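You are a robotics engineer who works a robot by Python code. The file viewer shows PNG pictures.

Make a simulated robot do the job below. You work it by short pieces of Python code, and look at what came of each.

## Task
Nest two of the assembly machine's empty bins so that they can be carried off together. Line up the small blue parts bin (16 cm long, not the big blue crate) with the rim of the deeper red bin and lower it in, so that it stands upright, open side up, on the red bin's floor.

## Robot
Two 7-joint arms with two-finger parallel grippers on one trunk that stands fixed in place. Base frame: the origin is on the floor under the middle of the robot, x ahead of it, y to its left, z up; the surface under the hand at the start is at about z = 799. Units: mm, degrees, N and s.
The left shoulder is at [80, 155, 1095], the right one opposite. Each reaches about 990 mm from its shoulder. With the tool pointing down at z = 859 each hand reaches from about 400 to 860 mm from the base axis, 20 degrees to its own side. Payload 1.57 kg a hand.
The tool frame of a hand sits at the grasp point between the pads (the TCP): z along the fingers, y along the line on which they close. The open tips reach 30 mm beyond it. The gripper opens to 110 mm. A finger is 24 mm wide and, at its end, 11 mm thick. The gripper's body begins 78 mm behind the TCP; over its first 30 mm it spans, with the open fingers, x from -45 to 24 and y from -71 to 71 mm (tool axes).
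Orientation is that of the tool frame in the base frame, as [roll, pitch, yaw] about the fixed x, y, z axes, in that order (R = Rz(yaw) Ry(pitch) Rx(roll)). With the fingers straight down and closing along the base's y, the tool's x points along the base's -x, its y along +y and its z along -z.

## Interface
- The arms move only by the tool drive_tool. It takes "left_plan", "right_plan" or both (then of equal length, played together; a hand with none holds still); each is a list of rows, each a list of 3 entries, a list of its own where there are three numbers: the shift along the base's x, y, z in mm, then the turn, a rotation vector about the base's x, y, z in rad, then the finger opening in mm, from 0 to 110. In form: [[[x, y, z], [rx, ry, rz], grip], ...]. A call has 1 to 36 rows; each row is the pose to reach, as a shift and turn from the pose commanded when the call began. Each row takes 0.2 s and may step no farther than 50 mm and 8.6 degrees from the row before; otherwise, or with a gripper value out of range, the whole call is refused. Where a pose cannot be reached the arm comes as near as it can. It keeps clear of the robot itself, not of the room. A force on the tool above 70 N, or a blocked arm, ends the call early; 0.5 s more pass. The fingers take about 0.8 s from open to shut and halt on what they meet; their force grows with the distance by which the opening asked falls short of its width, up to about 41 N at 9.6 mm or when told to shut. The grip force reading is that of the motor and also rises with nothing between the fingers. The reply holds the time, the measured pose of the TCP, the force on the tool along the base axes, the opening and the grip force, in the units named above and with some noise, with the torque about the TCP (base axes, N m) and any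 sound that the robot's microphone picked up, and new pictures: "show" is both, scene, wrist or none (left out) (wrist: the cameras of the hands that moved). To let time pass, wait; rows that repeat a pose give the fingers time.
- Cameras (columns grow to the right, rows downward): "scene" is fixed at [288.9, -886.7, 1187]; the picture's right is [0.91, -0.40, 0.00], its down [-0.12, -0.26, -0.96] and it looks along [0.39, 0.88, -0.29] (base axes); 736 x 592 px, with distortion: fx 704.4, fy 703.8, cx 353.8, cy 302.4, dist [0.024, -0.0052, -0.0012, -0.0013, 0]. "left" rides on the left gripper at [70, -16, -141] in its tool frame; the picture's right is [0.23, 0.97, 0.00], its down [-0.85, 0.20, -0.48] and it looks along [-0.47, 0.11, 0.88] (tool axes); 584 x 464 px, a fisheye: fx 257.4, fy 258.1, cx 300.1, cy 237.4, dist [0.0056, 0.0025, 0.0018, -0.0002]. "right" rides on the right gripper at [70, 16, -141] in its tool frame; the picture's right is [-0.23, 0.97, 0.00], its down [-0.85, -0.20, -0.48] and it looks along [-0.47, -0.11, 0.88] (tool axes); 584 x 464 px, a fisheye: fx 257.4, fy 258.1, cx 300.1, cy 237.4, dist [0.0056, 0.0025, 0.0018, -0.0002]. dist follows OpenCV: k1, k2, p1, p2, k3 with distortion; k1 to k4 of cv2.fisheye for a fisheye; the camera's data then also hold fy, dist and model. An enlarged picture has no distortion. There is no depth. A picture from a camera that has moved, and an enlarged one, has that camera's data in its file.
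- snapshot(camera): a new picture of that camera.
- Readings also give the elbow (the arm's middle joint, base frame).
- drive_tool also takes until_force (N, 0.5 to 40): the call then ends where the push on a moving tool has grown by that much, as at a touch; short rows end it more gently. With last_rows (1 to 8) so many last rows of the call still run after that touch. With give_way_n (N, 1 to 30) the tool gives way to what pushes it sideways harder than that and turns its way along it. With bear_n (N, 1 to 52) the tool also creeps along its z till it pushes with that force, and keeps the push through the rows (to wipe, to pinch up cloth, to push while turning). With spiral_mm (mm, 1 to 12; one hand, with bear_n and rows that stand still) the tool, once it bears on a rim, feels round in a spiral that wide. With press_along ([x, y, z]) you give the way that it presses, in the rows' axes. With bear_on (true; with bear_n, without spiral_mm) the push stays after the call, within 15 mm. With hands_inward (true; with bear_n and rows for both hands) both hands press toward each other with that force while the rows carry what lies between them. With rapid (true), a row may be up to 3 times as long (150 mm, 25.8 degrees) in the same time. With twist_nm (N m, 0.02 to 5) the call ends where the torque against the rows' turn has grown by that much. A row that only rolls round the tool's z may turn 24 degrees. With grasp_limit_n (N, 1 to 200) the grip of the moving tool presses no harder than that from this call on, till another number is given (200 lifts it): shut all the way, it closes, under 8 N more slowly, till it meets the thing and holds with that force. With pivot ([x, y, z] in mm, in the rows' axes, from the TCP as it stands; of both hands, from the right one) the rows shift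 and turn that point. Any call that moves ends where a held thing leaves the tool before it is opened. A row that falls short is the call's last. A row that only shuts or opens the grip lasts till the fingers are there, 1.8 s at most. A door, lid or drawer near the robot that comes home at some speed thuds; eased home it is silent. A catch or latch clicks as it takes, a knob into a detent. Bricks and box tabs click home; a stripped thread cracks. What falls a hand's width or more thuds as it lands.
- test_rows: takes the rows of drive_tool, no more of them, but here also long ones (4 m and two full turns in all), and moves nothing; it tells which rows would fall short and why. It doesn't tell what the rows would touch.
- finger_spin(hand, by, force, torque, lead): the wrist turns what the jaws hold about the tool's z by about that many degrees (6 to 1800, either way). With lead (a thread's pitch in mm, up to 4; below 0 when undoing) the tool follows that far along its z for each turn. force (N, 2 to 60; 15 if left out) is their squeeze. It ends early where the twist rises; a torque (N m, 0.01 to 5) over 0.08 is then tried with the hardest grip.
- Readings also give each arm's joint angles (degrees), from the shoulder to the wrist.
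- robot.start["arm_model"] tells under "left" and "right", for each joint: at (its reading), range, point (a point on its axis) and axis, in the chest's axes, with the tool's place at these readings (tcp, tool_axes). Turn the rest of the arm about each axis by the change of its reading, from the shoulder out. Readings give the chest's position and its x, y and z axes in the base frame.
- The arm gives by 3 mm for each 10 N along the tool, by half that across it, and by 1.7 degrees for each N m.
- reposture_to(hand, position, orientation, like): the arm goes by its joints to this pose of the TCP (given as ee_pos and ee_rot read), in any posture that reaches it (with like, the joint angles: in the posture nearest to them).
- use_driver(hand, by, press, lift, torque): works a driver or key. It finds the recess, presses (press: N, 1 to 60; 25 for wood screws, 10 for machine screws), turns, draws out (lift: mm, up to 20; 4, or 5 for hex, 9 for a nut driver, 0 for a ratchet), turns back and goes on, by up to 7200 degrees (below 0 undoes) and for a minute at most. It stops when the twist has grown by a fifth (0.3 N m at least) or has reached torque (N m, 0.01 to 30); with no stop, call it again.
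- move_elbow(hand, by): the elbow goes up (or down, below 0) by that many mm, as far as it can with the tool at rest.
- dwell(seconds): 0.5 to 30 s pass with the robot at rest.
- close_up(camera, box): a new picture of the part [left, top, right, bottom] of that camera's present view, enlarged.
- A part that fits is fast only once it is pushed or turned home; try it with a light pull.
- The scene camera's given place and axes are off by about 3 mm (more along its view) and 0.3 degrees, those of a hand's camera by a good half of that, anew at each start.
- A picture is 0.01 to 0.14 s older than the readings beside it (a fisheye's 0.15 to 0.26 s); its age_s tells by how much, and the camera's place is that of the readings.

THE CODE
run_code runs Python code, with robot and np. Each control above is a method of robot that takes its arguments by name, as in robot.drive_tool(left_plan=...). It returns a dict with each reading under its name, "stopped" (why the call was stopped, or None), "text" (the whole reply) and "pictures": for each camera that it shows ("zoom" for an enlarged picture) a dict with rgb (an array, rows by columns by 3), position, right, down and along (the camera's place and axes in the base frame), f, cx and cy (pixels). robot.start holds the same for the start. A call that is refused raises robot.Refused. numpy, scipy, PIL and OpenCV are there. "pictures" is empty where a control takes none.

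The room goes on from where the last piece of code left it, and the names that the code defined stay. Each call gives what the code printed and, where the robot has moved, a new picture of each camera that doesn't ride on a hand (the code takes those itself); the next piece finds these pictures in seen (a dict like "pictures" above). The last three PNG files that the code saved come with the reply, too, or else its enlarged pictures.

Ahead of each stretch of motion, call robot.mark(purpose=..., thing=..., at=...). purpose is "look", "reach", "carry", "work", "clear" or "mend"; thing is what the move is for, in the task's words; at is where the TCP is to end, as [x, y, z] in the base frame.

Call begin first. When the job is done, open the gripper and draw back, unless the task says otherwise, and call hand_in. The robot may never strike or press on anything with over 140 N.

Request:
begin()

```text
The code runs in /workdir/runs/start0.
time_s: 0.0
left_ee_pos: [653.3, 106.3, 1111.2]
left_ee_rot: [179.9, -0.1, -180.0]
left_ft_force: [-0.8, 0.4, 1.3]
left_ft_torque: [0.03, 0.02, -0.01]
left_width: 110.0
left_gripper_force: 0.1
left_joint angles: [-8.8, 30.7, 0.0, 76.7, -9.4, 74.1, 11.5]
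left_elbow: [309.8, 171.2, 1415.9]
right_ee_pos: [532.8, -302.7, 1087.8]
right_ee_rot: [180.0, 0.0, -180.0]
right_ft_force: [0.4, -0.5, 0.0]
right_ft_torque: [-0.03, 0.04, -0.01]
right_width: 110.1
right_gripper_force: 0.1
right_joint angles: [13.5, 13.7, 0.0, 101.7, -10.0, 62.7, -9.1]
right_elbow: [206.9, -244.3, 1457.7]
chest position: [83.4, -0.2, 1094.4]
chest axes: [[1.0, -0.0002, -0.0033], [0.0002, 1.0, 0.0004], [0.0033, -0.0004, 1.0]]
at 0 s; pictures: scene
```

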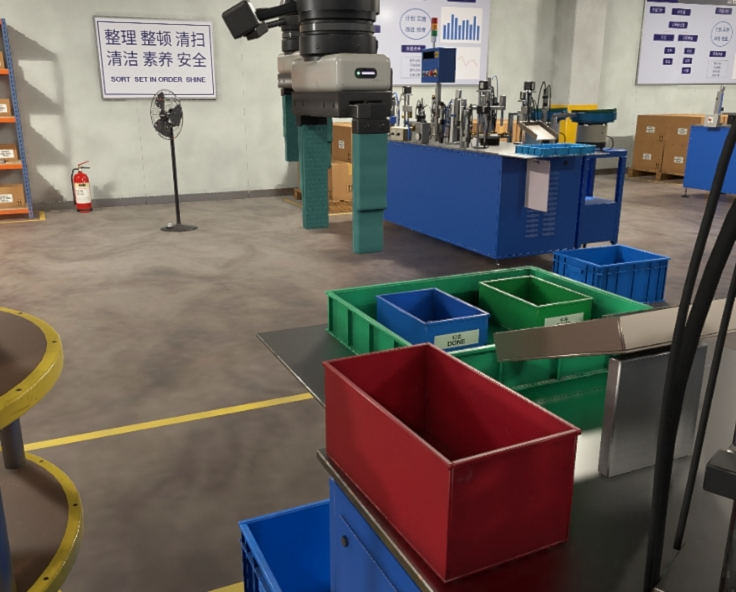

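```python
from PIL import Image
import cv2
print(robot.start.keys())
print(robot.start['arm_model'])
P={}
for c in ['left','right','scene']:
    r=robot.snapshot(camera=c)
    p=r['pictures'][c]; P[c]=p
    print(c,{k:v for k,v in p.items() if k!='rgb'})
    im=Image.fromarray(p['rgb']); im=im.resize((im.width*2,im.height*2),Image.LANCZOS); im.save(c+'.png')
```

```text
dict_keys(['stopped', 'text', 'time_s', 'left_ee_pos', 'left_ee_rot', 'left_ft_force', 'left_ft_torque', 'left_width', 'left_gripper_force', 'left_joint angles', 'left_elbow', 'right_ee_pos', 'right_ee_rot', 'right_ft_force', 'right_ft_torque', 'right_width', 'right_gripper_force', 'right_joint angles', 'right_elbow', 'chest position', 'chest axes', 'pictures', 'arm_model'])
{'left': {'at': [-8.82, 30.65, -0.05, 76.68, -9.41, 74.15, 11.46], 'range': [[-129.0, 129.0], [-84.0, 118.0], [-147.0, 147.0], [2.0, 147.0], [-164.0, 164.0], [-115.0, 115.0], [-172.0, 172.0]], 'point': [[-3.1, 131.5, -147.8], [-3.6, 155.5, 0.3], [55.3, 162.6, 101.9], [225.7, 171.0, 320.4], [342.0, 153.8, 327.3], [565.3, 108.5, 263.9], [565.7, 108.5, 193.9]], 'axis': [[-0.0033, 0.1597, 0.9871], [0.1539, 0.9755, -0.1573], [-0.501, -0.0602, -0.8634], [0.1532, 0.9756, -0.157], [-0.9443, 0.1914, 0.2678], [0.1988, 0.98, 0.0006], [-0.0057, 0.0005, 1.0]], 'slides': [False, False, False, False, False, False, False], 'tcp': [566.7, 108.4, 20.9], 'tool_axes': [[-1.0, 0.0001, -0.0057], [0.0001, 1.0, -0.0005], [0.0057, -0.0005, -1.0]]}, 'right': {'at': [13.52, 13.71, 0.0, 101.7, -10.0, 62.65, -9.05], 'range': [[-129.0, 129.0], [-84.0, 118.0], [-147.0, 147.0], [2.0, 147.0], [-164.0, 164.0], [-115.0, 115.0], [-172.0, 172.0]], 'point': [[-3.1, -130.7, -147.6], [-3.6, -154.5, 0.4], [23.1, -179.1, 112.4], [122.0, -243.7, 363.2], [235.8, -268.6, 346.4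], [443.9, -301.8, 239.0], [444.3, -301.8, 169.0]], 'axis': [[0.0033, 0.1589, -0.9873], [0.2332, 0.96, 0.1552], [0.2273, -0.209, 0.9511], [0.2331, 0.96, 0.1553], [0.8797, -0.1402, -0.4543], [0.1576, 0.9875, 0.0005], [0.0057, -0.0004, -1.0]], 'slides': [False, False, False, False, False, False, False], 'tcp': [445.3, -301.9, -4.0], 'tool_axes': [[-1.0, 0.0002, -0.0057], [0.0002, 1.0, -0.0004], [0.0057, -0.0004, -1.0]]}}
left {'position': array([ 584.1,   90.5, 1251.8]), 'right': array([-2.263e-01,  9.740e-01,  5.000e-04]), 'down': array([0.8557, 0.1986, 0.4779]), 'along': array([ 0.4654,  0.1086, -0.8784]), 'f': 257.4, 'cx': 300.1, 'cy': 237.4, 'fy': 258.1, 'dist': array([ 0.0056,  0.0025,  0.0018, -0.0002]), 'model': 'fisheye', 'age_s': 0.193}
right {'position': array([ 461. , -285.8, 1229.6]), 'right': array([ 2.286e-01,  9.735e-01, -5.000e-04]), 'down': array([ 0.8559, -0.2007,  0.4767]), 'along': array([ 0.464 , -0.1094, -0.8791]), 'f': 257.4, 'cx': 300.1, 'cy': 237.4, 'fy': 258.1, 'dist': array([ 0.0056,  0.0025,  0.0018, -0.0002]), 'model': 'fisheye', 'age_s': 0.245}
scene {'position': array([ 288.9, -886.7, 1187. ]), 'right': array([ 0.9146, -0.4044,  0.    ]), 'down': array([-0.1167, -0.2639, -0.9575]), 'along': array([ 0.3872,  0.8757, -0.2886]), 'f': 704.4, 'cx': 353.8, 'cy': 302.4, 'fy': 703.8, 'dist': array([ 0.024 , -0.0052, -0.0012, -0.0013,  0.    ]), 'model': 'radial', 'age_s': 0.102}
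at 0 s; pictures: left.png, right.png, scene.png
```

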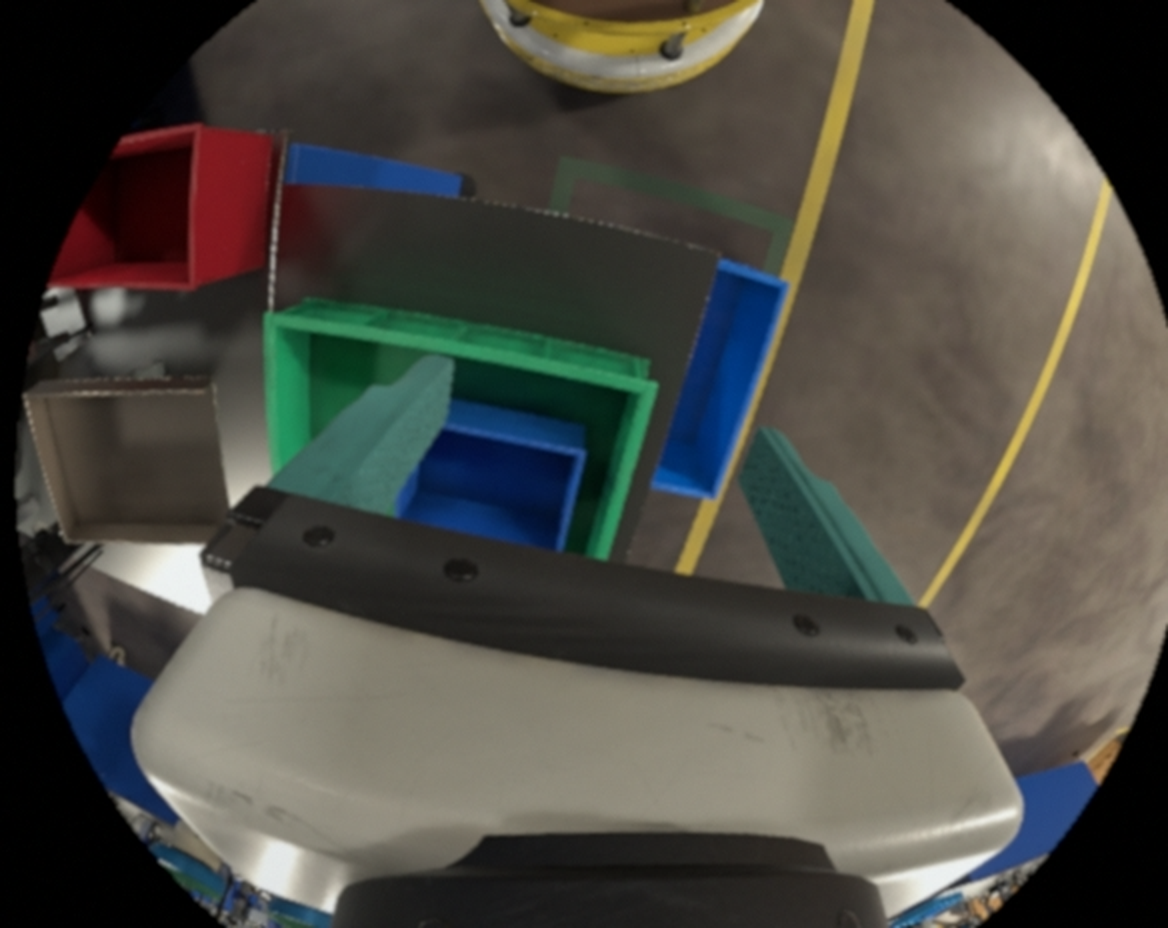

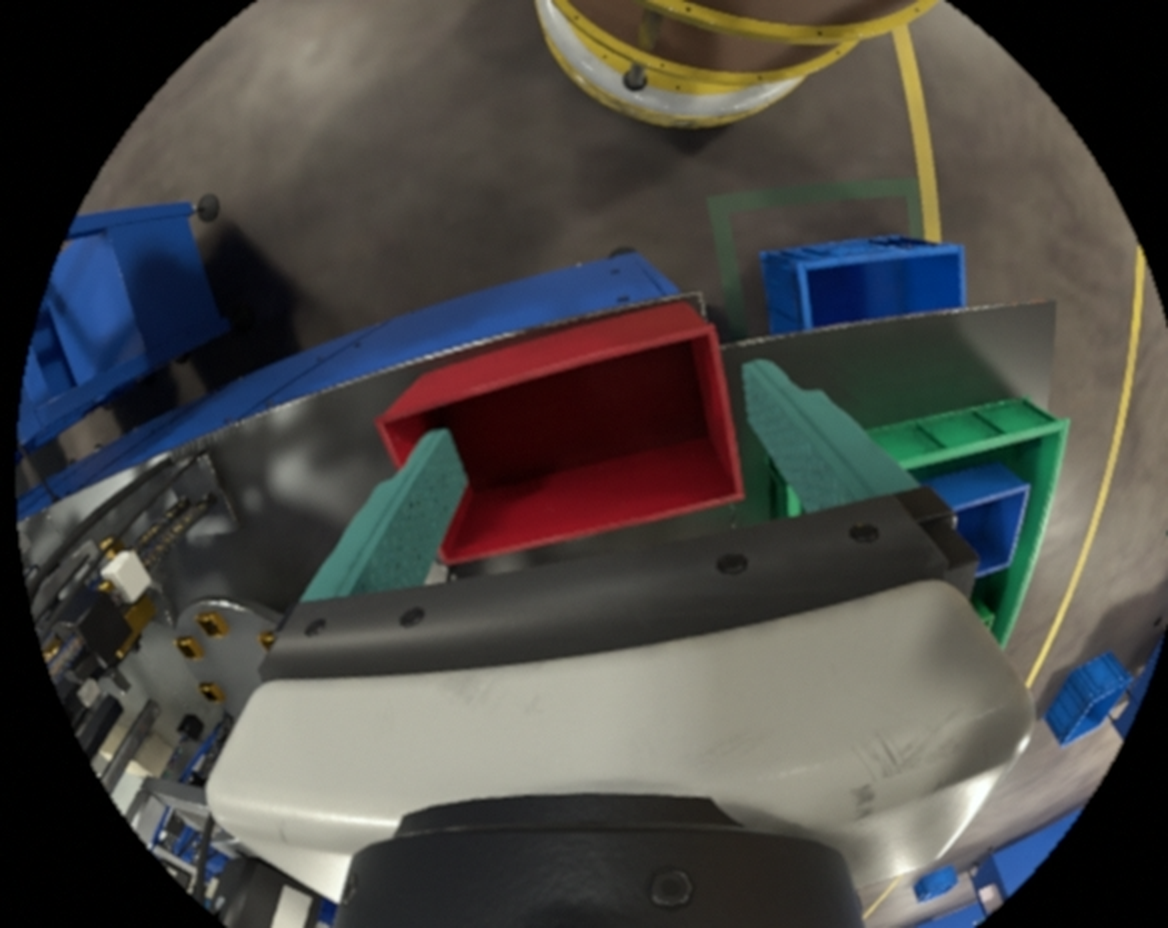

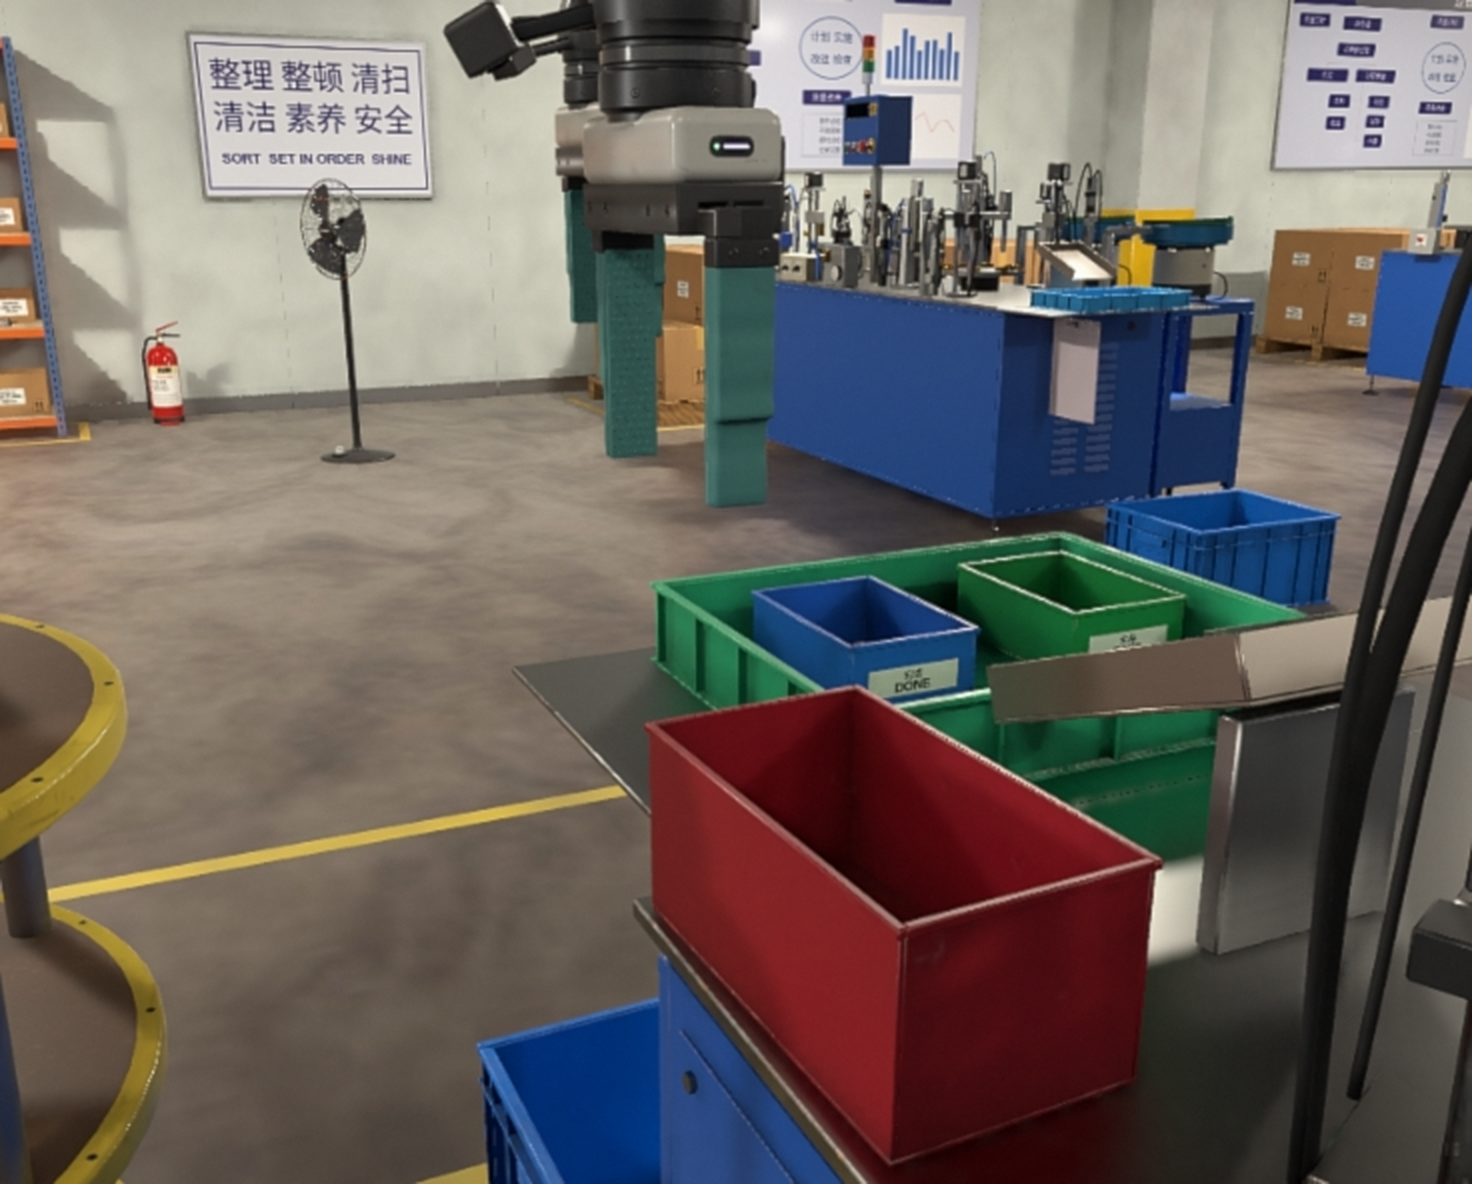

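```python
Z={}
def zoom(name,cam,box):
    r=robot.close_up(camera=cam,box=box)
    p=r['pictures']['zoom']; Z[name]=p
    print(name,p['rgb'].shape,{k:v for k,v in p.items() if k!='rgb'})
    Image.fromarray(p['rgb']).save(name+'.png')
zoom('sb','scene',[360,265,510,385])
zoom('sr','scene',[300,330,610,590])
zoom('lb','left',[180,170,320,290])
```

```text
sb (589, 736, 3) {'position': array([ 288.9, -886.7, 1187. ]), 'right': array([ 0.9146, -0.4044,  0.    ]), 'down': array([-0.1167, -0.2639, -0.9575]), 'along': array([ 0.3872,  0.8757, -0.2886]), 'f': 3452.3, 'cx': -29.9, 'cy': 183.3, 'age_s': 0.102}
sr (589, 736, 3) {'position': array([ 288.9, -886.7, 1187. ]), 'right': array([ 0.9146, -0.4044,  0.    ]), 'down': array([-0.1167, -0.2639, -0.9575]), 'along': array([ 0.3872,  0.8757, -0.2886]), 'f': 1598.1, 'cx': 138.8, 'cy': -62.7, 'age_s': 0.102}
lb (584, 584, 3) {'position': array([ 584.1,   90.5, 1251.8]), 'right': array([-2.263e-01,  9.740e-01,  5.000e-04]), 'down': array([0.8557, 0.1986, 0.4779]), 'along': array([ 0.4654,  0.1086, -0.8784]), 'f': 981.2, 'cx': 505.9, 'cy': 324.0, 'age_s': 0.193}
at 0 s; pictures: sb.png, sr.png, lb.png
```

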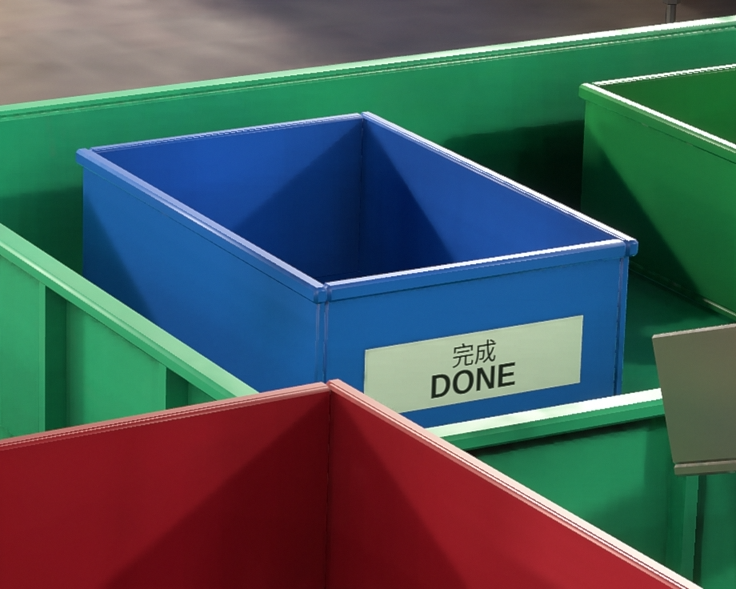

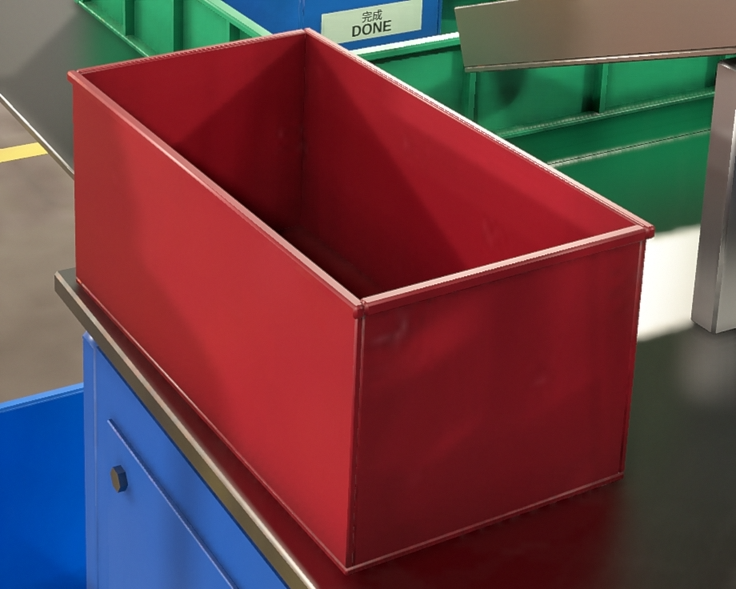

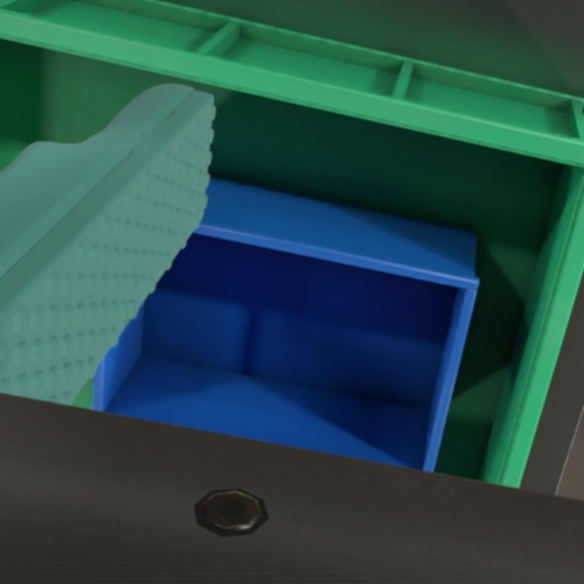

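```python
zoom('rr','right',[180,120,390,310])
zoom('rb','right',[430,190,550,330])
zoom('lr','left',[10,40,160,170])
```

```text
rr (584, 584, 3) {'position': array([ 461. , -285.8, 1229.6]), 'right': array([ 2.286e-01,  9.735e-01, -5.000e-04]), 'down': array([ 0.8559, -0.2007,  0.4767]), 'along': array([ 0.464 , -0.1094, -0.8791]), 'f': 623.7, 'cx': 339.2, 'cy': 359.8, 'age_s': 0.245}
rb (584, 584, 3) {'position': array([ 461. , -285.8, 1229.6]), 'right': array([ 2.286e-01,  9.735e-01, -5.000e-04]), 'down': array([ 0.8559, -0.2007,  0.4767]), 'along': array([ 0.464 , -0.1094, -0.8791]), 'f': 590.3, 'cx': -326.3, 'cy': 205.3, 'age_s': 0.245}
lr (584, 584, 3) {'position': array([ 584.1,   90.5, 1251.8]), 'right': array([-2.263e-01,  9.740e-01,  5.000e-04]), 'down': array([0.8557, 0.1986, 0.4779]), 'along': array([ 0.4654,  0.1086, -0.8784]), 'f': 316.1, 'cx': 677.9, 'cy': 677.9, 'age_s': 0.193}
at 0 s; pictures: rr.png, rb.png, lr.png
```

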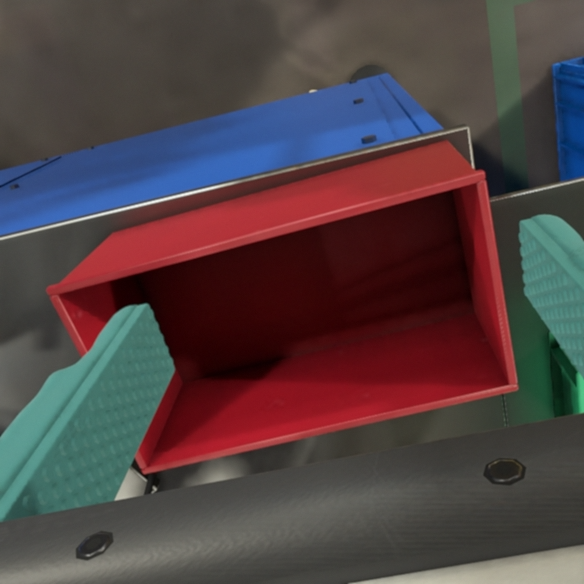

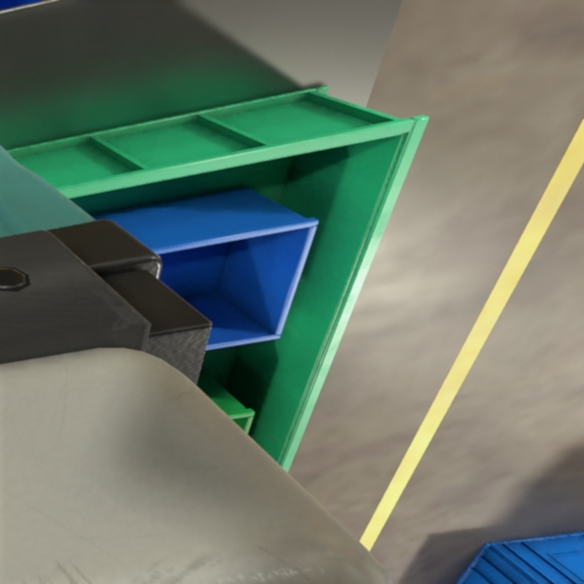

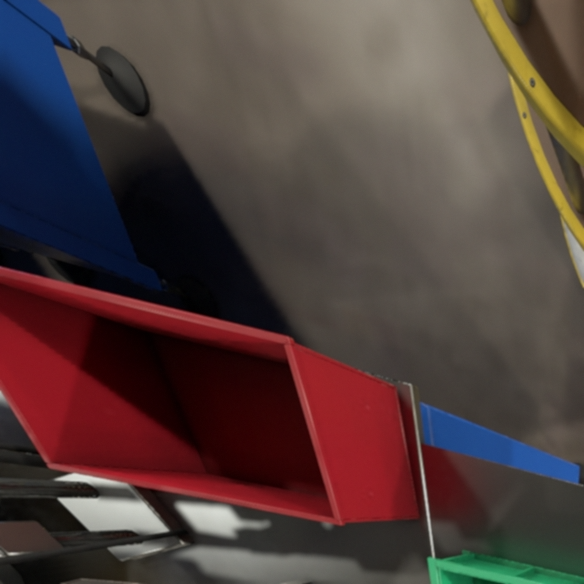

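```python
def ray(p,u,v):
    d=p['along']+p['right']*(u-p['cx'])/p['f']+p['down']*(v-p['cy'])/p.get('fy',p['f'])
    return np.array(p['position'],float),d/np.linalg.norm(d)
def tri(*obs):
    A=np.zeros((3,3));b=np.zeros(3);R=[]
    for n,u,v in obs:
        o,d=ray(Z[n],u,v);M=np.eye(3)-np.outer(d,d);A+=M;b+=M@o;R.append((o,M))
    x=np.linalg.solve(A,b)
    return x.round(1),[round(float(np.linalg.norm(M@(x-o))),1) for o,M in R]
def onz(n,u,v,z):
    o,d=ray(Z[n],u,v);return (o+d*(z-o[2])/d[2]).round(1)
print('red near(-x) +y',tri(('sr',68,72),('rr',484,172),('lr',290,339)))
print('red +x +y',tri(('sr',307,29),('rr',517,389),('lr',340,524)))
print('red +x -y',tri(('sr',654,228),('rr',143,473),('lr',48,467)))
print('red -x -y',tri(('sr',360,306),('rr',48,290)))
print('red bottom -x +y',tri(('sr',77,281),('rr',449,141),('lr',396,386)))
print('red bottom -x -y',tri(('sr',349,572),('rr',112,233)))
print('blue -x +y',tri(('sb',78,151),('lb',478,281),('rb',318,221)))
print('blue +x +y',tri(('sb',366,113),('rb',279,338)))
for z in (860,870,880,890):
    print(z,[onz('sb',*c,z) for c in [(78,151),(366,113),(637,241),(322,290)]])
print('blue bottom -x+y',tri(('lb',475,233),('rb',248,189)))
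```

```text
red near(-x) +y (array([ 542. , -230.2,  908.8]), [0.6, 0.3, 0.9])
red +x +y (array([ 673.6, -226.5,  909.6]), [0.1, 0.1, 0.1])
red +x -y (array([ 683. , -469.4,  909.9]), [1.2, 1.2, 0.5])
red -x -y (array([ 552.6, -473. ,  908.8]), [1.7, 1.7])
red bottom -x +y (array([ 543.9, -232.2,  800. ]), [1.3, 1.1, 1.8])
red bottom -x -y (array([ 553.4, -472.4,  800.8]), [1.6, 1.6])
blue -x +y (array([774.5, 120.8, 860.1]), [1.3, 1.6, 2.2])
blue +x +y (array([880.9, 112.2, 865.1]), [0.3, 0.3])
860 [array([776.4, 125.4, 860. ]), array([889.7, 127.6, 860. ]), array([892.1, -35.2, 860. ]), array([778.9, -37.5, 860. ])]
870 [array([761.5,  94.5, 870. ]), array([871.4,  96.6, 870. ]), array([873.7, -61.3, 870. ]), array([763.9, -63.5, 870. ])]
880 [array([746.6,  63.5, 880. ]), array([853. ,  65.5, 880. ]), array([855.2, -87.3, 880. ]), array([748.9, -89.4, 880. ])]
890 [array([731.7,  32.6, 890. ]), array([834.6,  34.5, 890. ]), array([ 836.8, -113.3,  890. ]), array([ 734. , -115.4,  890. ])]
blue bottom -x+y (array([777.7, 119.2, 800.8]), [1.4, 1.4])
at 0 s; pictures: none, as the robot has not moved
```

```python
zoom('sc','scene',[470,270,736,490])
zoom('lc','left',[5,170,150,300])
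zoom('rc','right',[10,200,170,360])
```

```text
sc (589, 736, 3) {'position': array([ 288.9, -886.7, 1187. ]), 'right': array([ 0.9146, -0.4044,  0.    ]), 'down': array([-0.1167, -0.2639, -0.9575]), 'along': array([ 0.3872,  0.8757, -0.2886]), 'f': 1885.1, 'cx': -290.4, 'cy': 86.7, 'age_s': 0.102}
lc (584, 584, 3) {'position': array([ 584.1,   90.5, 1251.8]), 'right': array([-2.263e-01,  9.740e-01,  5.000e-04]), 'down': array([0.8557, 0.1986, 0.4779]), 'along': array([ 0.4654,  0.1086, -0.8784]), 'f': 136.1, 'cx': 291.8, 'cy': 291.8, 'age_s': 0.193}
rc (584, 584, 3) {'position': array([ 461. , -285.8, 1229.6]), 'right': array([ 2.286e-01,  9.735e-01, -5.000e-04]), 'down': array([ 0.8559, -0.2007,  0.4767]), 'along': array([ 0.464 , -0.1094, -0.8791]), 'f': 136.1, 'cx': 291.8, 'cy': 291.8, 'age_s': 0.245}
at 0 s; pictures: sc.png, lc.png, rc.png
```

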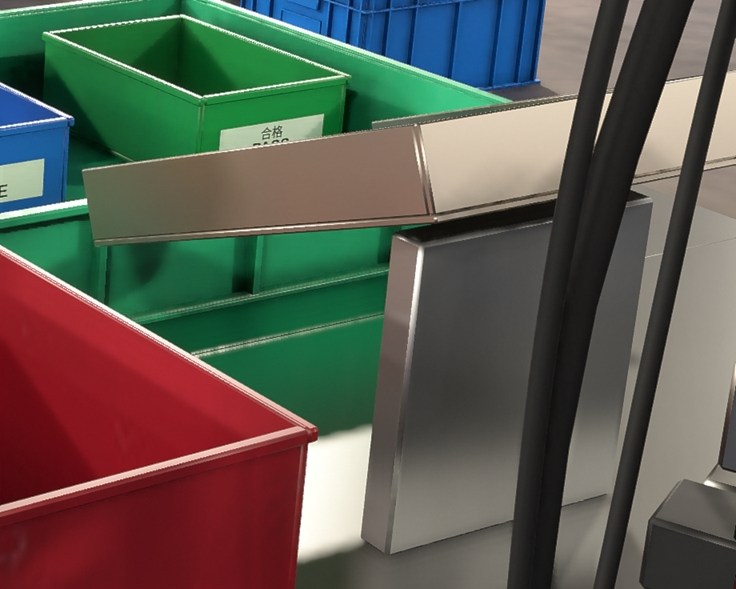

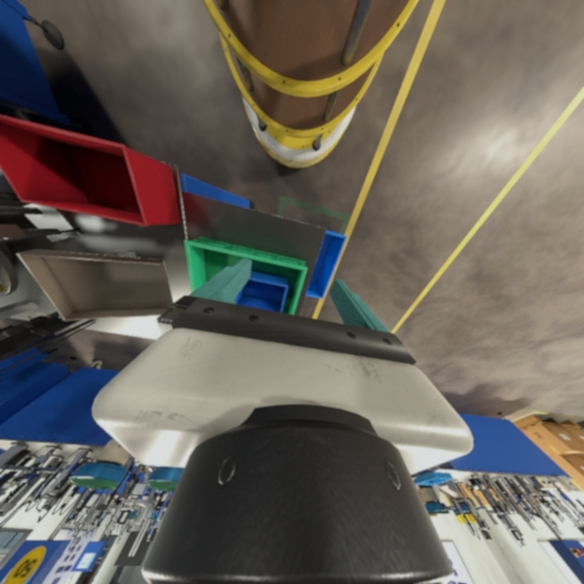

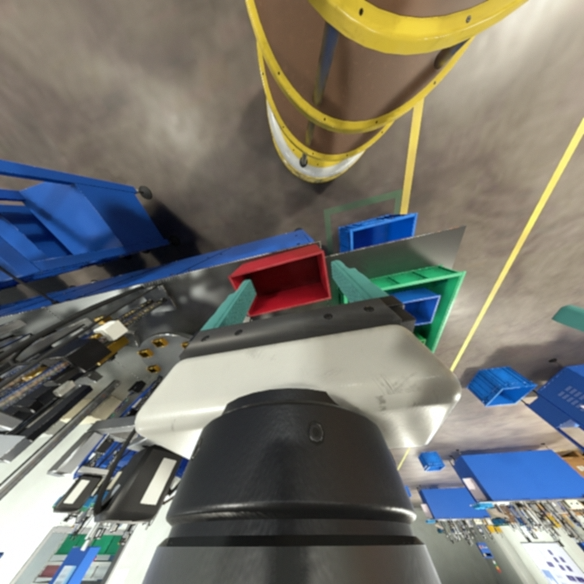

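```python
print('chute -x +y top',tri(('sc',83,170),('lc',165,261)))
print('chute -x -y top',tri(('sc',417,125),('lc',18,252)))
print('chute +x +y top',tri(('sc',373,122),('lc',172,310)))
print('plate foot',onz('sc',388,553,799),onz('sc',605,493,799),onz('sc',362,540,799))
def rayfull(p,u,v):
    K=np.array([[p['f'],0,p['cx']],[0,p['fy'],p['cy']],[0,0,1.]])
    pt=np.array([[[u,v]]],float)
    n=(cv2.fisheye.undistortPoints(pt,K,np.array(p['dist'],float)) if p['model']=='fisheye' else cv2.undistortPoints(pt,K,np.array(p['dist'],float)))[0,0]
    d=p['along']+p['right']*n[0]+p['down']*n[1]
    return np.array(p['position'],float),d/np.linalg.norm(d)
_ray=ray
def ray(p,u,v):
    return rayfull(p,u,v) if 'model' in p else _ray(p,u,v)
Z['S']=P['scene'];Z['L']=P['left'];Z['R']=P['right']
print('crate -x+y',tri(('S',327,292),('L',328,192),('rb',428,117)))
print('crate -x-y',onz('L',133,157,860))
print('hose feet',onz('S',650,590,799),onz('S',678,548,799),onz('R',103,227,799),onz('R',118,262,799))
for uv in [(650,590),(665,400),(690,280),(735,150),(735,215)]:
    o,d=ray(Z['S'],*uv); print(uv,[(o+d*(x-o[0])/d[0]).round() for x in (600,650,700,750)])
zoom('rh','right',[20,215,130,300])
zoom('sb2','scene',[410,305,495,345])
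zoom('sr2','scene',[430,415,590,480])
```

```text
chute -x +y top (array([ 763.7, -216. ,  900.3]), [7.4, 7.4])
chute -x -y top (array([ 763.4, -416.4,  983.6]), [2.6, 2.6])
chute +x +y top (array([ 926. , -224.4,  903.7]), [6.9, 6.9])
plate foot [ 796.5 -395.7  799. ] [ 913.2 -395.4  799. ] [ 794.2 -384.   799. ]
crate -x+y (array([702. , 162.1, 864.7]), [2.0, 2.3, 0.7])
crate -x-y [ 702.6 -180.4  860. ]
hose feet [ 702.4 -543.9  799. ] [ 767.1 -512.8  799. ] [ 557.6 -777.   799. ] [ 653.  -789.6  799. ]
(650, 590) [array([ 600., -629.,  895.]), array([ 650., -587.,  848.]), array([ 700., -546.,  801.]), array([ 750., -504.,  754.])]
(665, 400) [array([ 600., -621., 1018.]), array([ 650., -578.,  991.]), array([ 700., -536.,  963.]), array([ 750., -493.,  936.])]
(690, 280) [array([ 600., -626., 1090.]), array([ 650., -584., 1074.]), array([ 700., -542., 1058.]), array([ 750., -501., 1043.])]
(735, 150) [array([ 600., -641., 1158.]), array([ 650., -601., 1154.]), array([ 700., -562., 1149.]), array([ 750., -522., 1145.])]
(735, 215) [array([ 600., -646., 1128.]), array([ 650., -608., 1118.]), array([ 700., -569., 1109.]), array([ 750., -531., 1099.])]
rh (584, 584, 3) {'position': array([ 461. , -285.8, 1229.6]), 'right': array([ 2.286e-01,  9.735e-01, -5.000e-04]), 'down': array([ 0.8559, -0.2007,  0.4767]), 'along': array([ 0.464 , -0.1094, -0.8791]), 'f': 510.8, 'cx': 980.2, 'cy': 220.3, 'age_s': 0.245}
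sb2 (589, 736, 3) {'position': array([ 288.9, -886.7, 1187. ]), 'right': array([ 0.9146, -0.4044,  0.    ]), 'down': array([-0.1167, -0.2639, -0.9575]), 'along': array([ 0.3872,  0.8757, -0.2886]), 'f': 6102.5, 'cx': -486.9, 'cy': 98.2, 'age_s': 0.102}
sr2 (589, 736, 3) {'position': array([ 288.9, -886.7, 1187. ]), 'right': array([ 0.9146, -0.4044,  0.    ]), 'down': array([-0.1167, -0.2639, -0.9575]), 'along': array([ 0.3872,  0.8757, -0.2886]), 'f': 3247.2, 'cx': -351.4, 'cy': -374.8, 'age_s': 0.102}
at 0 s; pictures: rh.png, sb2.png, sr2.png
```

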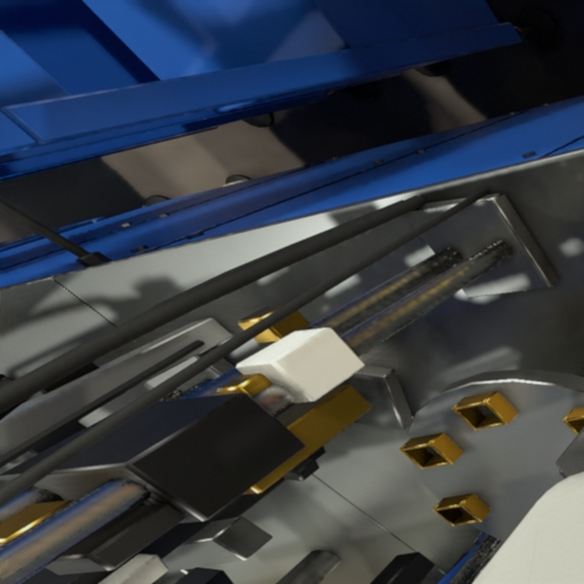

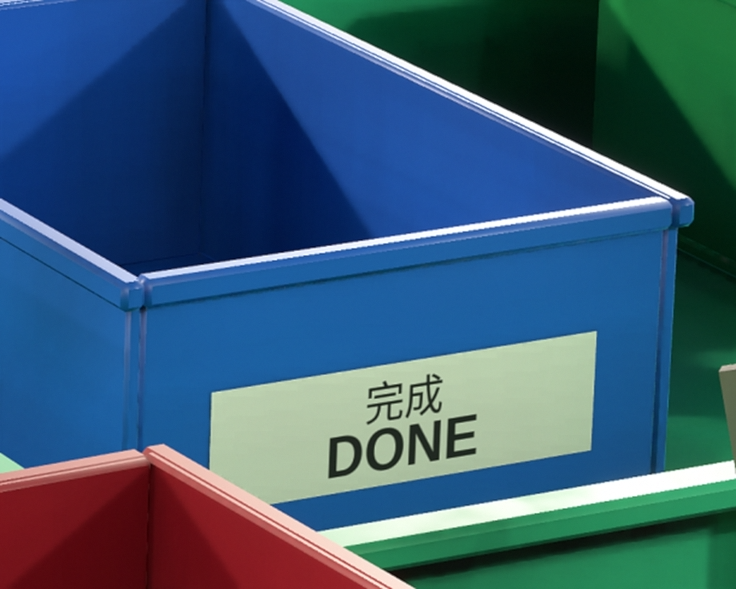

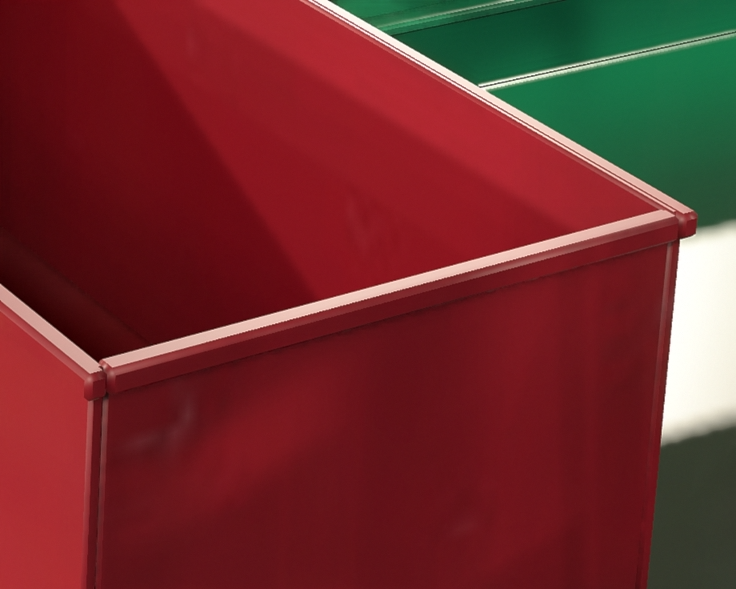

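```python
from scipy.spatial.transform import Rotation as Ro
from scipy.interpolate import CubicSpline
R0=Ro.from_euler('xyz',[180,0,180],degrees=True)
cmd={'p':np.array(robot.start['right_ee_pos'],float),'R':R0}
def row(p,R,g):
    return [(np.array(p,float)-cmd['p']).tolist(),(R*cmd['R'].inv()).as_rotvec().tolist(),float(g)]
def ori(yaw,lean=0,roll=0):
    return Ro.from_euler('z',yaw,degrees=True)*Ro.from_euler('x',roll,degrees=True)*Ro.from_euler('y',-lean,degrees=True)*R0
for lean in (0,6,10):
    print(lean,ori(1,lean).as_matrix()[:,2])
    rows=[row([832,-39.5,920],ori(1,lean),36),row([832,-39.5,850],ori(1,lean),36),row([825,-42,930],ori(1,lean),36),row([780,-110,985],ori(1,lean),36),row([616,-425,985],ori(2.2,lean),36),row([616,-425,850],ori(2.2,lean),36)]
    print(robot.test_rows(right_plan=rows)['text'])
```

```text
0 [-2.13730337e-18  1.22446028e-16 -1.00000000e+00]
right hand would fall short: row 1, 2, 3 (row 1: the arm is stretched; short by 23.0 mm and 0.0 degrees; another posture of the arm reaches the last pose)
6 [ 0.10451254  0.00182427 -0.9945219 ]
every row is in reach
10 [ 0.17362173  0.00303058 -0.98480775]
every row is in reach
at 0 s; pictures: scene
```

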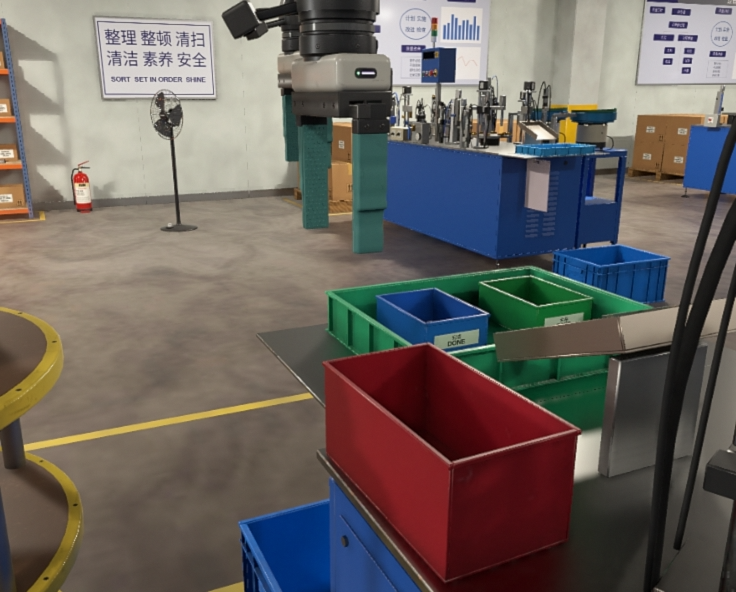

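```python
def smooth(n):
    t=np.arange(1,n+1)/n
    return 0.5-0.5*np.cos(np.pi*t)
def go(pts,R,g0,g1,n,extra=(),**kw):
    # Bezier path from the commanded pose through control points
    C=[cmd['p']]+[np.array(p,float) for p in pts]
    rv=(R*cmd['R'].inv()).as_rotvec()
    tt=np.linspace(0,1,400)
    def bez(t):
        Q=np.array(C)
        while len(Q)>1: Q=Q[:-1]*(1-t)+Q[1:]*t
        return Q[0]
    B=np.array([bez(t) for t in tt]); L=np.r_[0,np.cumsum(np.linalg.norm(np.diff(B,axis=0),axis=1))]
    rows=[]
    for s in smooth(n):
        p=bez(np.interp(s*L[-1],L,tt))
        rows.append([(p-cmd['p']).tolist(),(rv*s).tolist(),float(g0+(g1-g0)*s)])
    for g in extra: rows.append([rows[-1][0],rows[-1][1],float(g)])
    if kw.pop('test',False):
        print(np.array([r[0] for r in rows]).__add__(cmd['p']).round()); return robot.test_rows(right_plan=rows)
    r=robot.drive_tool(right_plan=rows,**kw)
    cmd['p']=C[-1];cmd['R']=R
    print(r['text'],r['stopped'])
    return r
robot.mark(purpose='reach',thing='small blue parts bin',at=[832,-39.5,851])
r=go([[720,-110,1040],[822,-39.5,915]],ori(1,10),110,40,16)
r=robot.snapshot(camera='right');p=r['pictures']['right'];Z['R1']=p
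im=Image.fromarray(p['rgb']); im.resize((im.width*2,im.height*2),Image.LANCZOS).save('r1.png')
zoom('r1z','right',[230,140,470,340])
zoom('s1z','scene',[360,235,530,370])
```

```text
time_s: 4.3
left_ee_pos: [654.5, 108.8, 1110.7]
left_ee_rot: [179.9, -0.1, -180.0]
left_ft_force: [-0.7, -0.3, -0.3]
left_ft_torque: [0.02, 0.0, 0.0]
left_width: 110.0
left_gripper_force: 0.0
left_joint angles: [-8.9, 30.6, 0.0, 76.7, -9.4, 74.3, 11.5]
left_elbow: [310.3, 168.1, 1417.6]
right_ee_pos: [820.7, -39.7, 916.2]
right_ee_rot: [-179.9, 9.8, -179.0]
right_ft_force: [0.2, 0.0, -0.4]
right_ft_torque: [0.01, -0.03, -0.01]
right_width: 40.1
right_gripper_force: 0.1
right_joint angles: [-9.3, 63.7, 2.0, 48.4, -14.2, 60.3, 14.5]
right_elbow: [444.9, -115.5, 1242.0]
right joints allow a turn about the tool's z of: [180.0, -200.0]
chest position: [84.6, 0.8, 1095.6]
chest axes: [[1.0, 0.0, -0.0041], [0.0, 1.0, -0.0002], [0.0041, 0.0002, 1.0]] None
r1z (584, 584, 3) {'position': array([ 726. ,  -24.8, 1043.6]), 'right': array([0.207 , 0.9777, 0.0379]), 'down': array([ 0.7645, -0.1857,  0.6173]), 'along': array([ 0.6105, -0.0988, -0.7859]), 'f': 521.2, 'cx': 153.5, 'cy': 284.3, 'age_s': 0.236}
s1z (589, 736, 3) {'position': array([ 288.9, -886.7, 1187. ]), 'right': array([ 0.9146, -0.4044,  0.    ]), 'down': array([-0.1167, -0.2639, -0.9575]), 'along': array([ 0.3872,  0.8757, -0.2886]), 'f': 3049.8, 'cx': -26.8, 'cy': 293.7, 'age_s': 0.059}
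at 4 s; pictures: scene, r1.png, r1z.png, s1z.png
```

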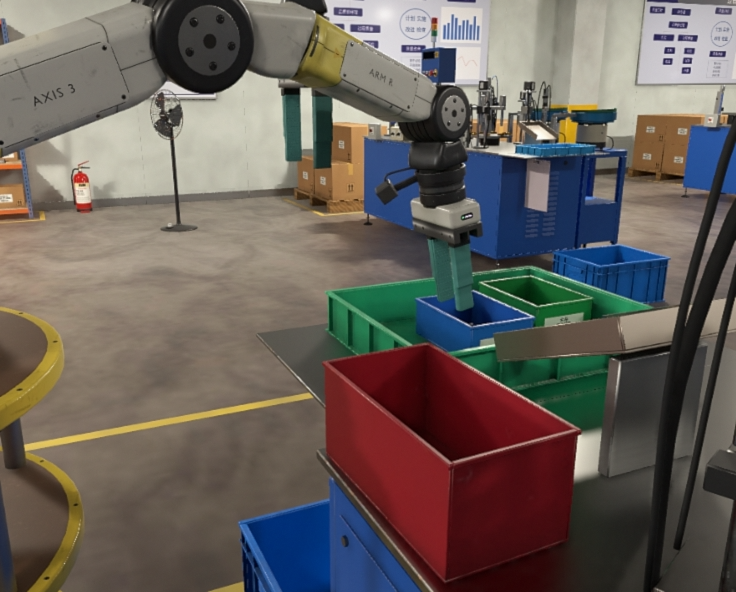

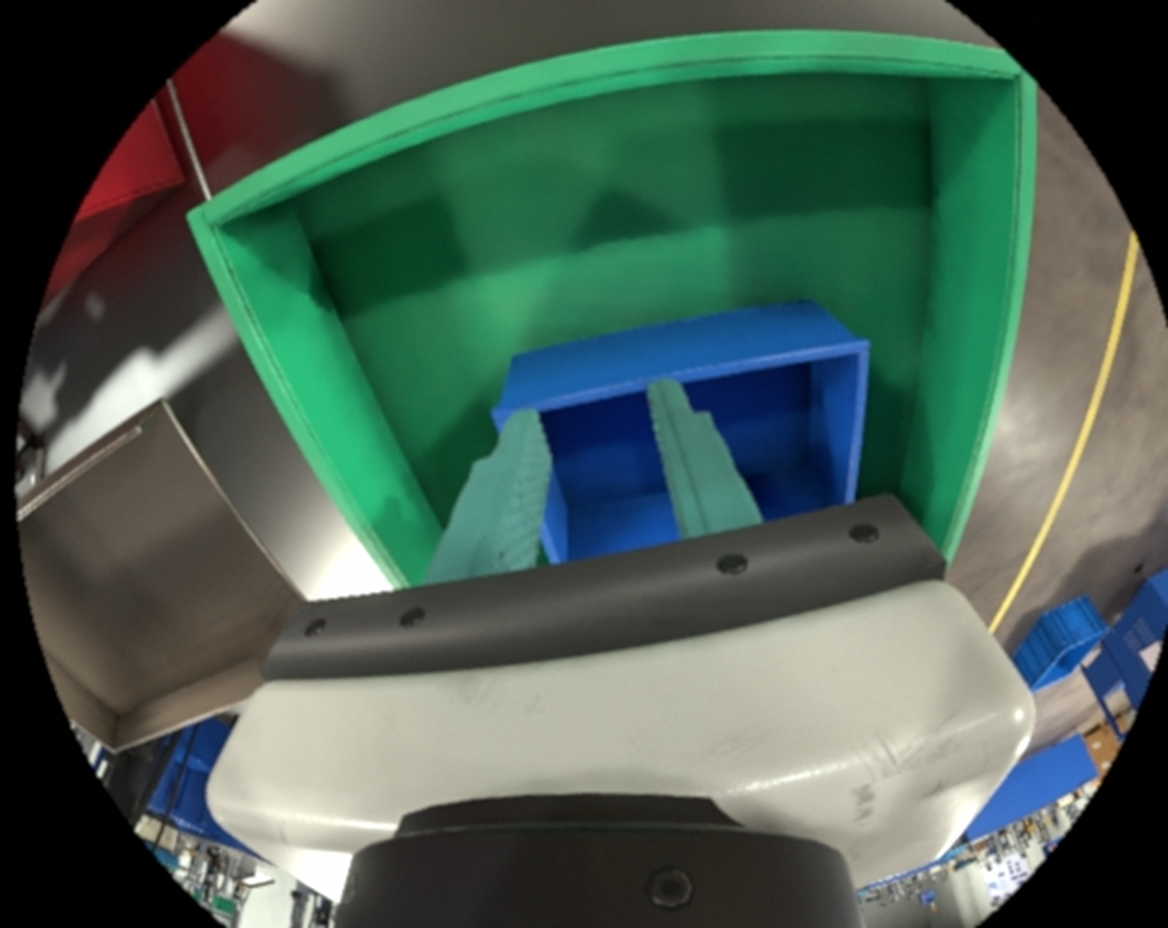

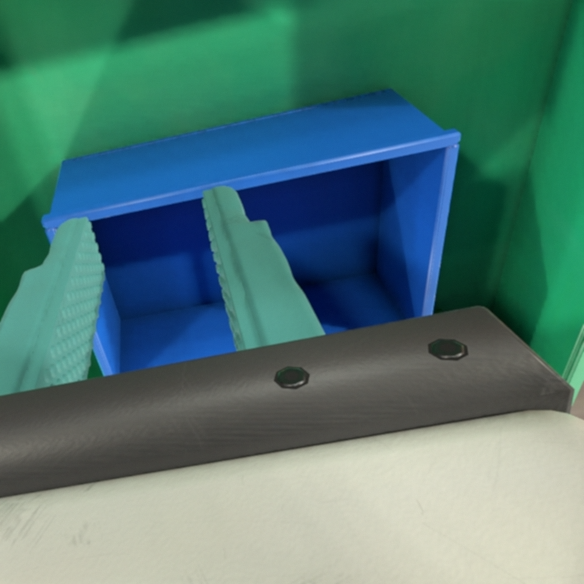

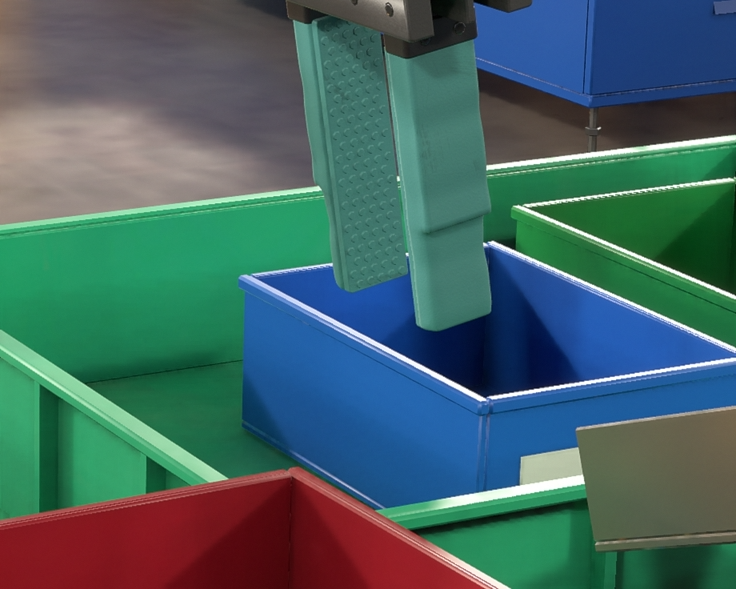

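```python
print('-x+y',tri(('s1z',240,277),('r1z',460,132)))
print('-x-y',tri(('s1z',484,403),('r1z',42,219)))
print('bot -x+y',tri(('s1z',243,425),('r1z',391,89)))
print(onz('r1z',460,132,862),onz('r1z',42,219,862),onz('r1z',103,375,862),onz('r1z',433,314,862))
zoom('s2z','scene',[400,260,610,380])
zoom('sr3','scene',[300,330,610,590])
zoom('s3z','scene',[405,275,545,365])
```

```text
-x+y (array([824. ,  76.8, 862.6]), [0.4, 0.4])
-x-y (array([825.7, -84.9, 862.1]), [1.6, 1.6])
bot -x+y (array([826.2,  74.8, 804.2]), [0.1, 0.1])
[823.9  77.2 862. ] [824.  -84.1 862. ] [918.6 -84.9 862. ] [916.2  78.4 862. ]
s2z (589, 736, 3) {'position': array([ 288.9, -886.7, 1187. ]), 'right': array([ 0.9146, -0.4044,  0.    ]), 'down': array([-0.1167, -0.2639, -0.9575]), 'along': array([ 0.3872,  0.8757, -0.2886]), 'f': 2473.5, 'cx': -162.3, 'cy': 232.4, 'age_s': 0.059}
sr3 (589, 736, 3) {'position': array([ 288.9, -886.7, 1187. ]), 'right': array([ 0.9146, -0.4044,  0.    ]), 'down': array([-0.1167, -0.2639, -0.9575]), 'along': array([ 0.3872,  0.8757, -0.2886]), 'f': 1598.1, 'cx': 138.8, 'cy': -62.7, 'age_s': 0.059}
s3z (589, 736, 3) {'position': array([ 288.9, -886.7, 1187. ]), 'right': array([ 0.9146, -0.4044,  0.    ]), 'down': array([-0.1167, -0.2639, -0.9575]), 'along': array([ 0.3872,  0.8757, -0.2886]), 'f': 3705.8, 'cx': -269.4, 'cy': 201.5, 'age_s': 0.059}
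at 4 s; pictures: s2z.png, sr3.png, s3z.png
```

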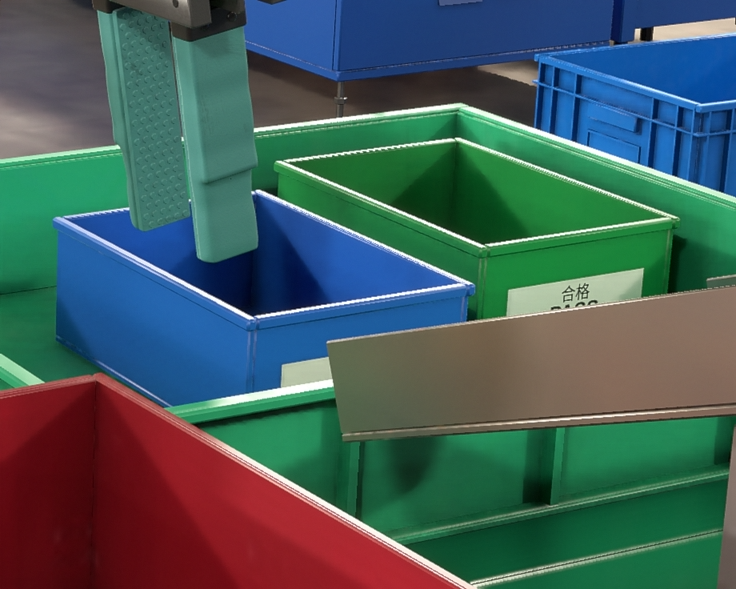

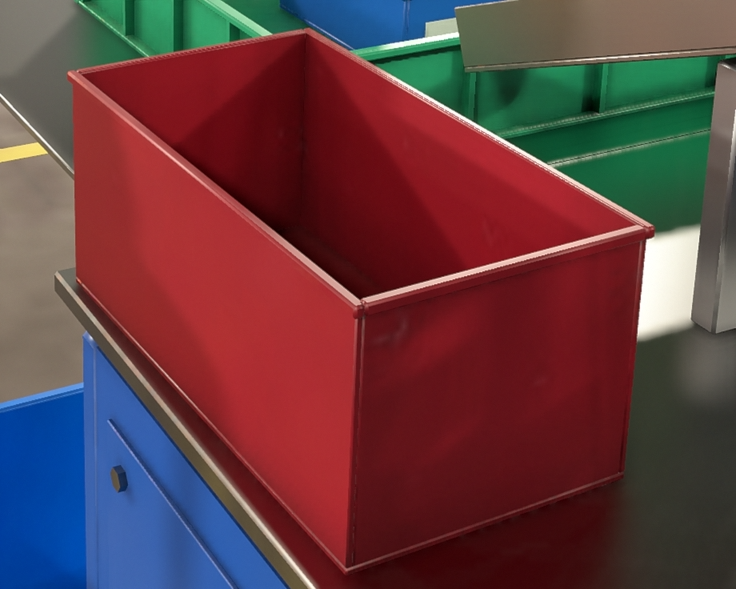

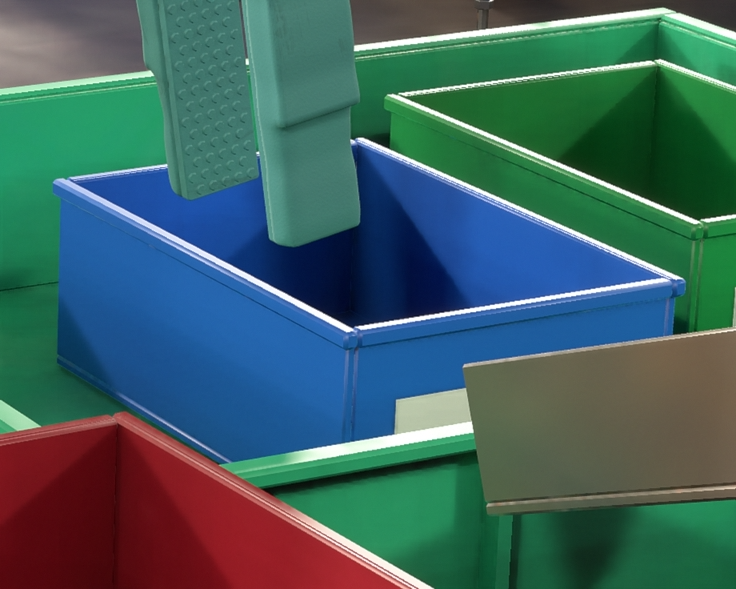

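```python
print([onz('s3z',*c,862.3) for c in [(54,181),(358,138),(685,280),(352,333)]])
for lean in (12,14,16,18,20):
    rows=[row([858,-82.5,905],ori(.5,lean),36),row([873,-82.5,852],ori(.5,lean),36),row([865,-82,900],ori(.5,lean),36),row([830,-100,955],ori(.5,lean),36),row([760,-150,995],ori(.5,lean),36),row([606,-425,990],ori(2.2,lean),36),row([606,-425,850],ori(2.2,lean),36)]
    print(lean,robot.test_rows(right_plan=rows)['text'])
```

```text
[array([824.9,  78.2, 862.3]), array([937.9,  81.6, 862.3]), array([940.9, -81.5, 862.3]), array([828.9, -82.9, 862.3])]
12 every row is in reach
14 every row is in reach
16 every row is in reach
18 every row is in reach
20 every row is in reach
at 4 s; pictures: scene
```

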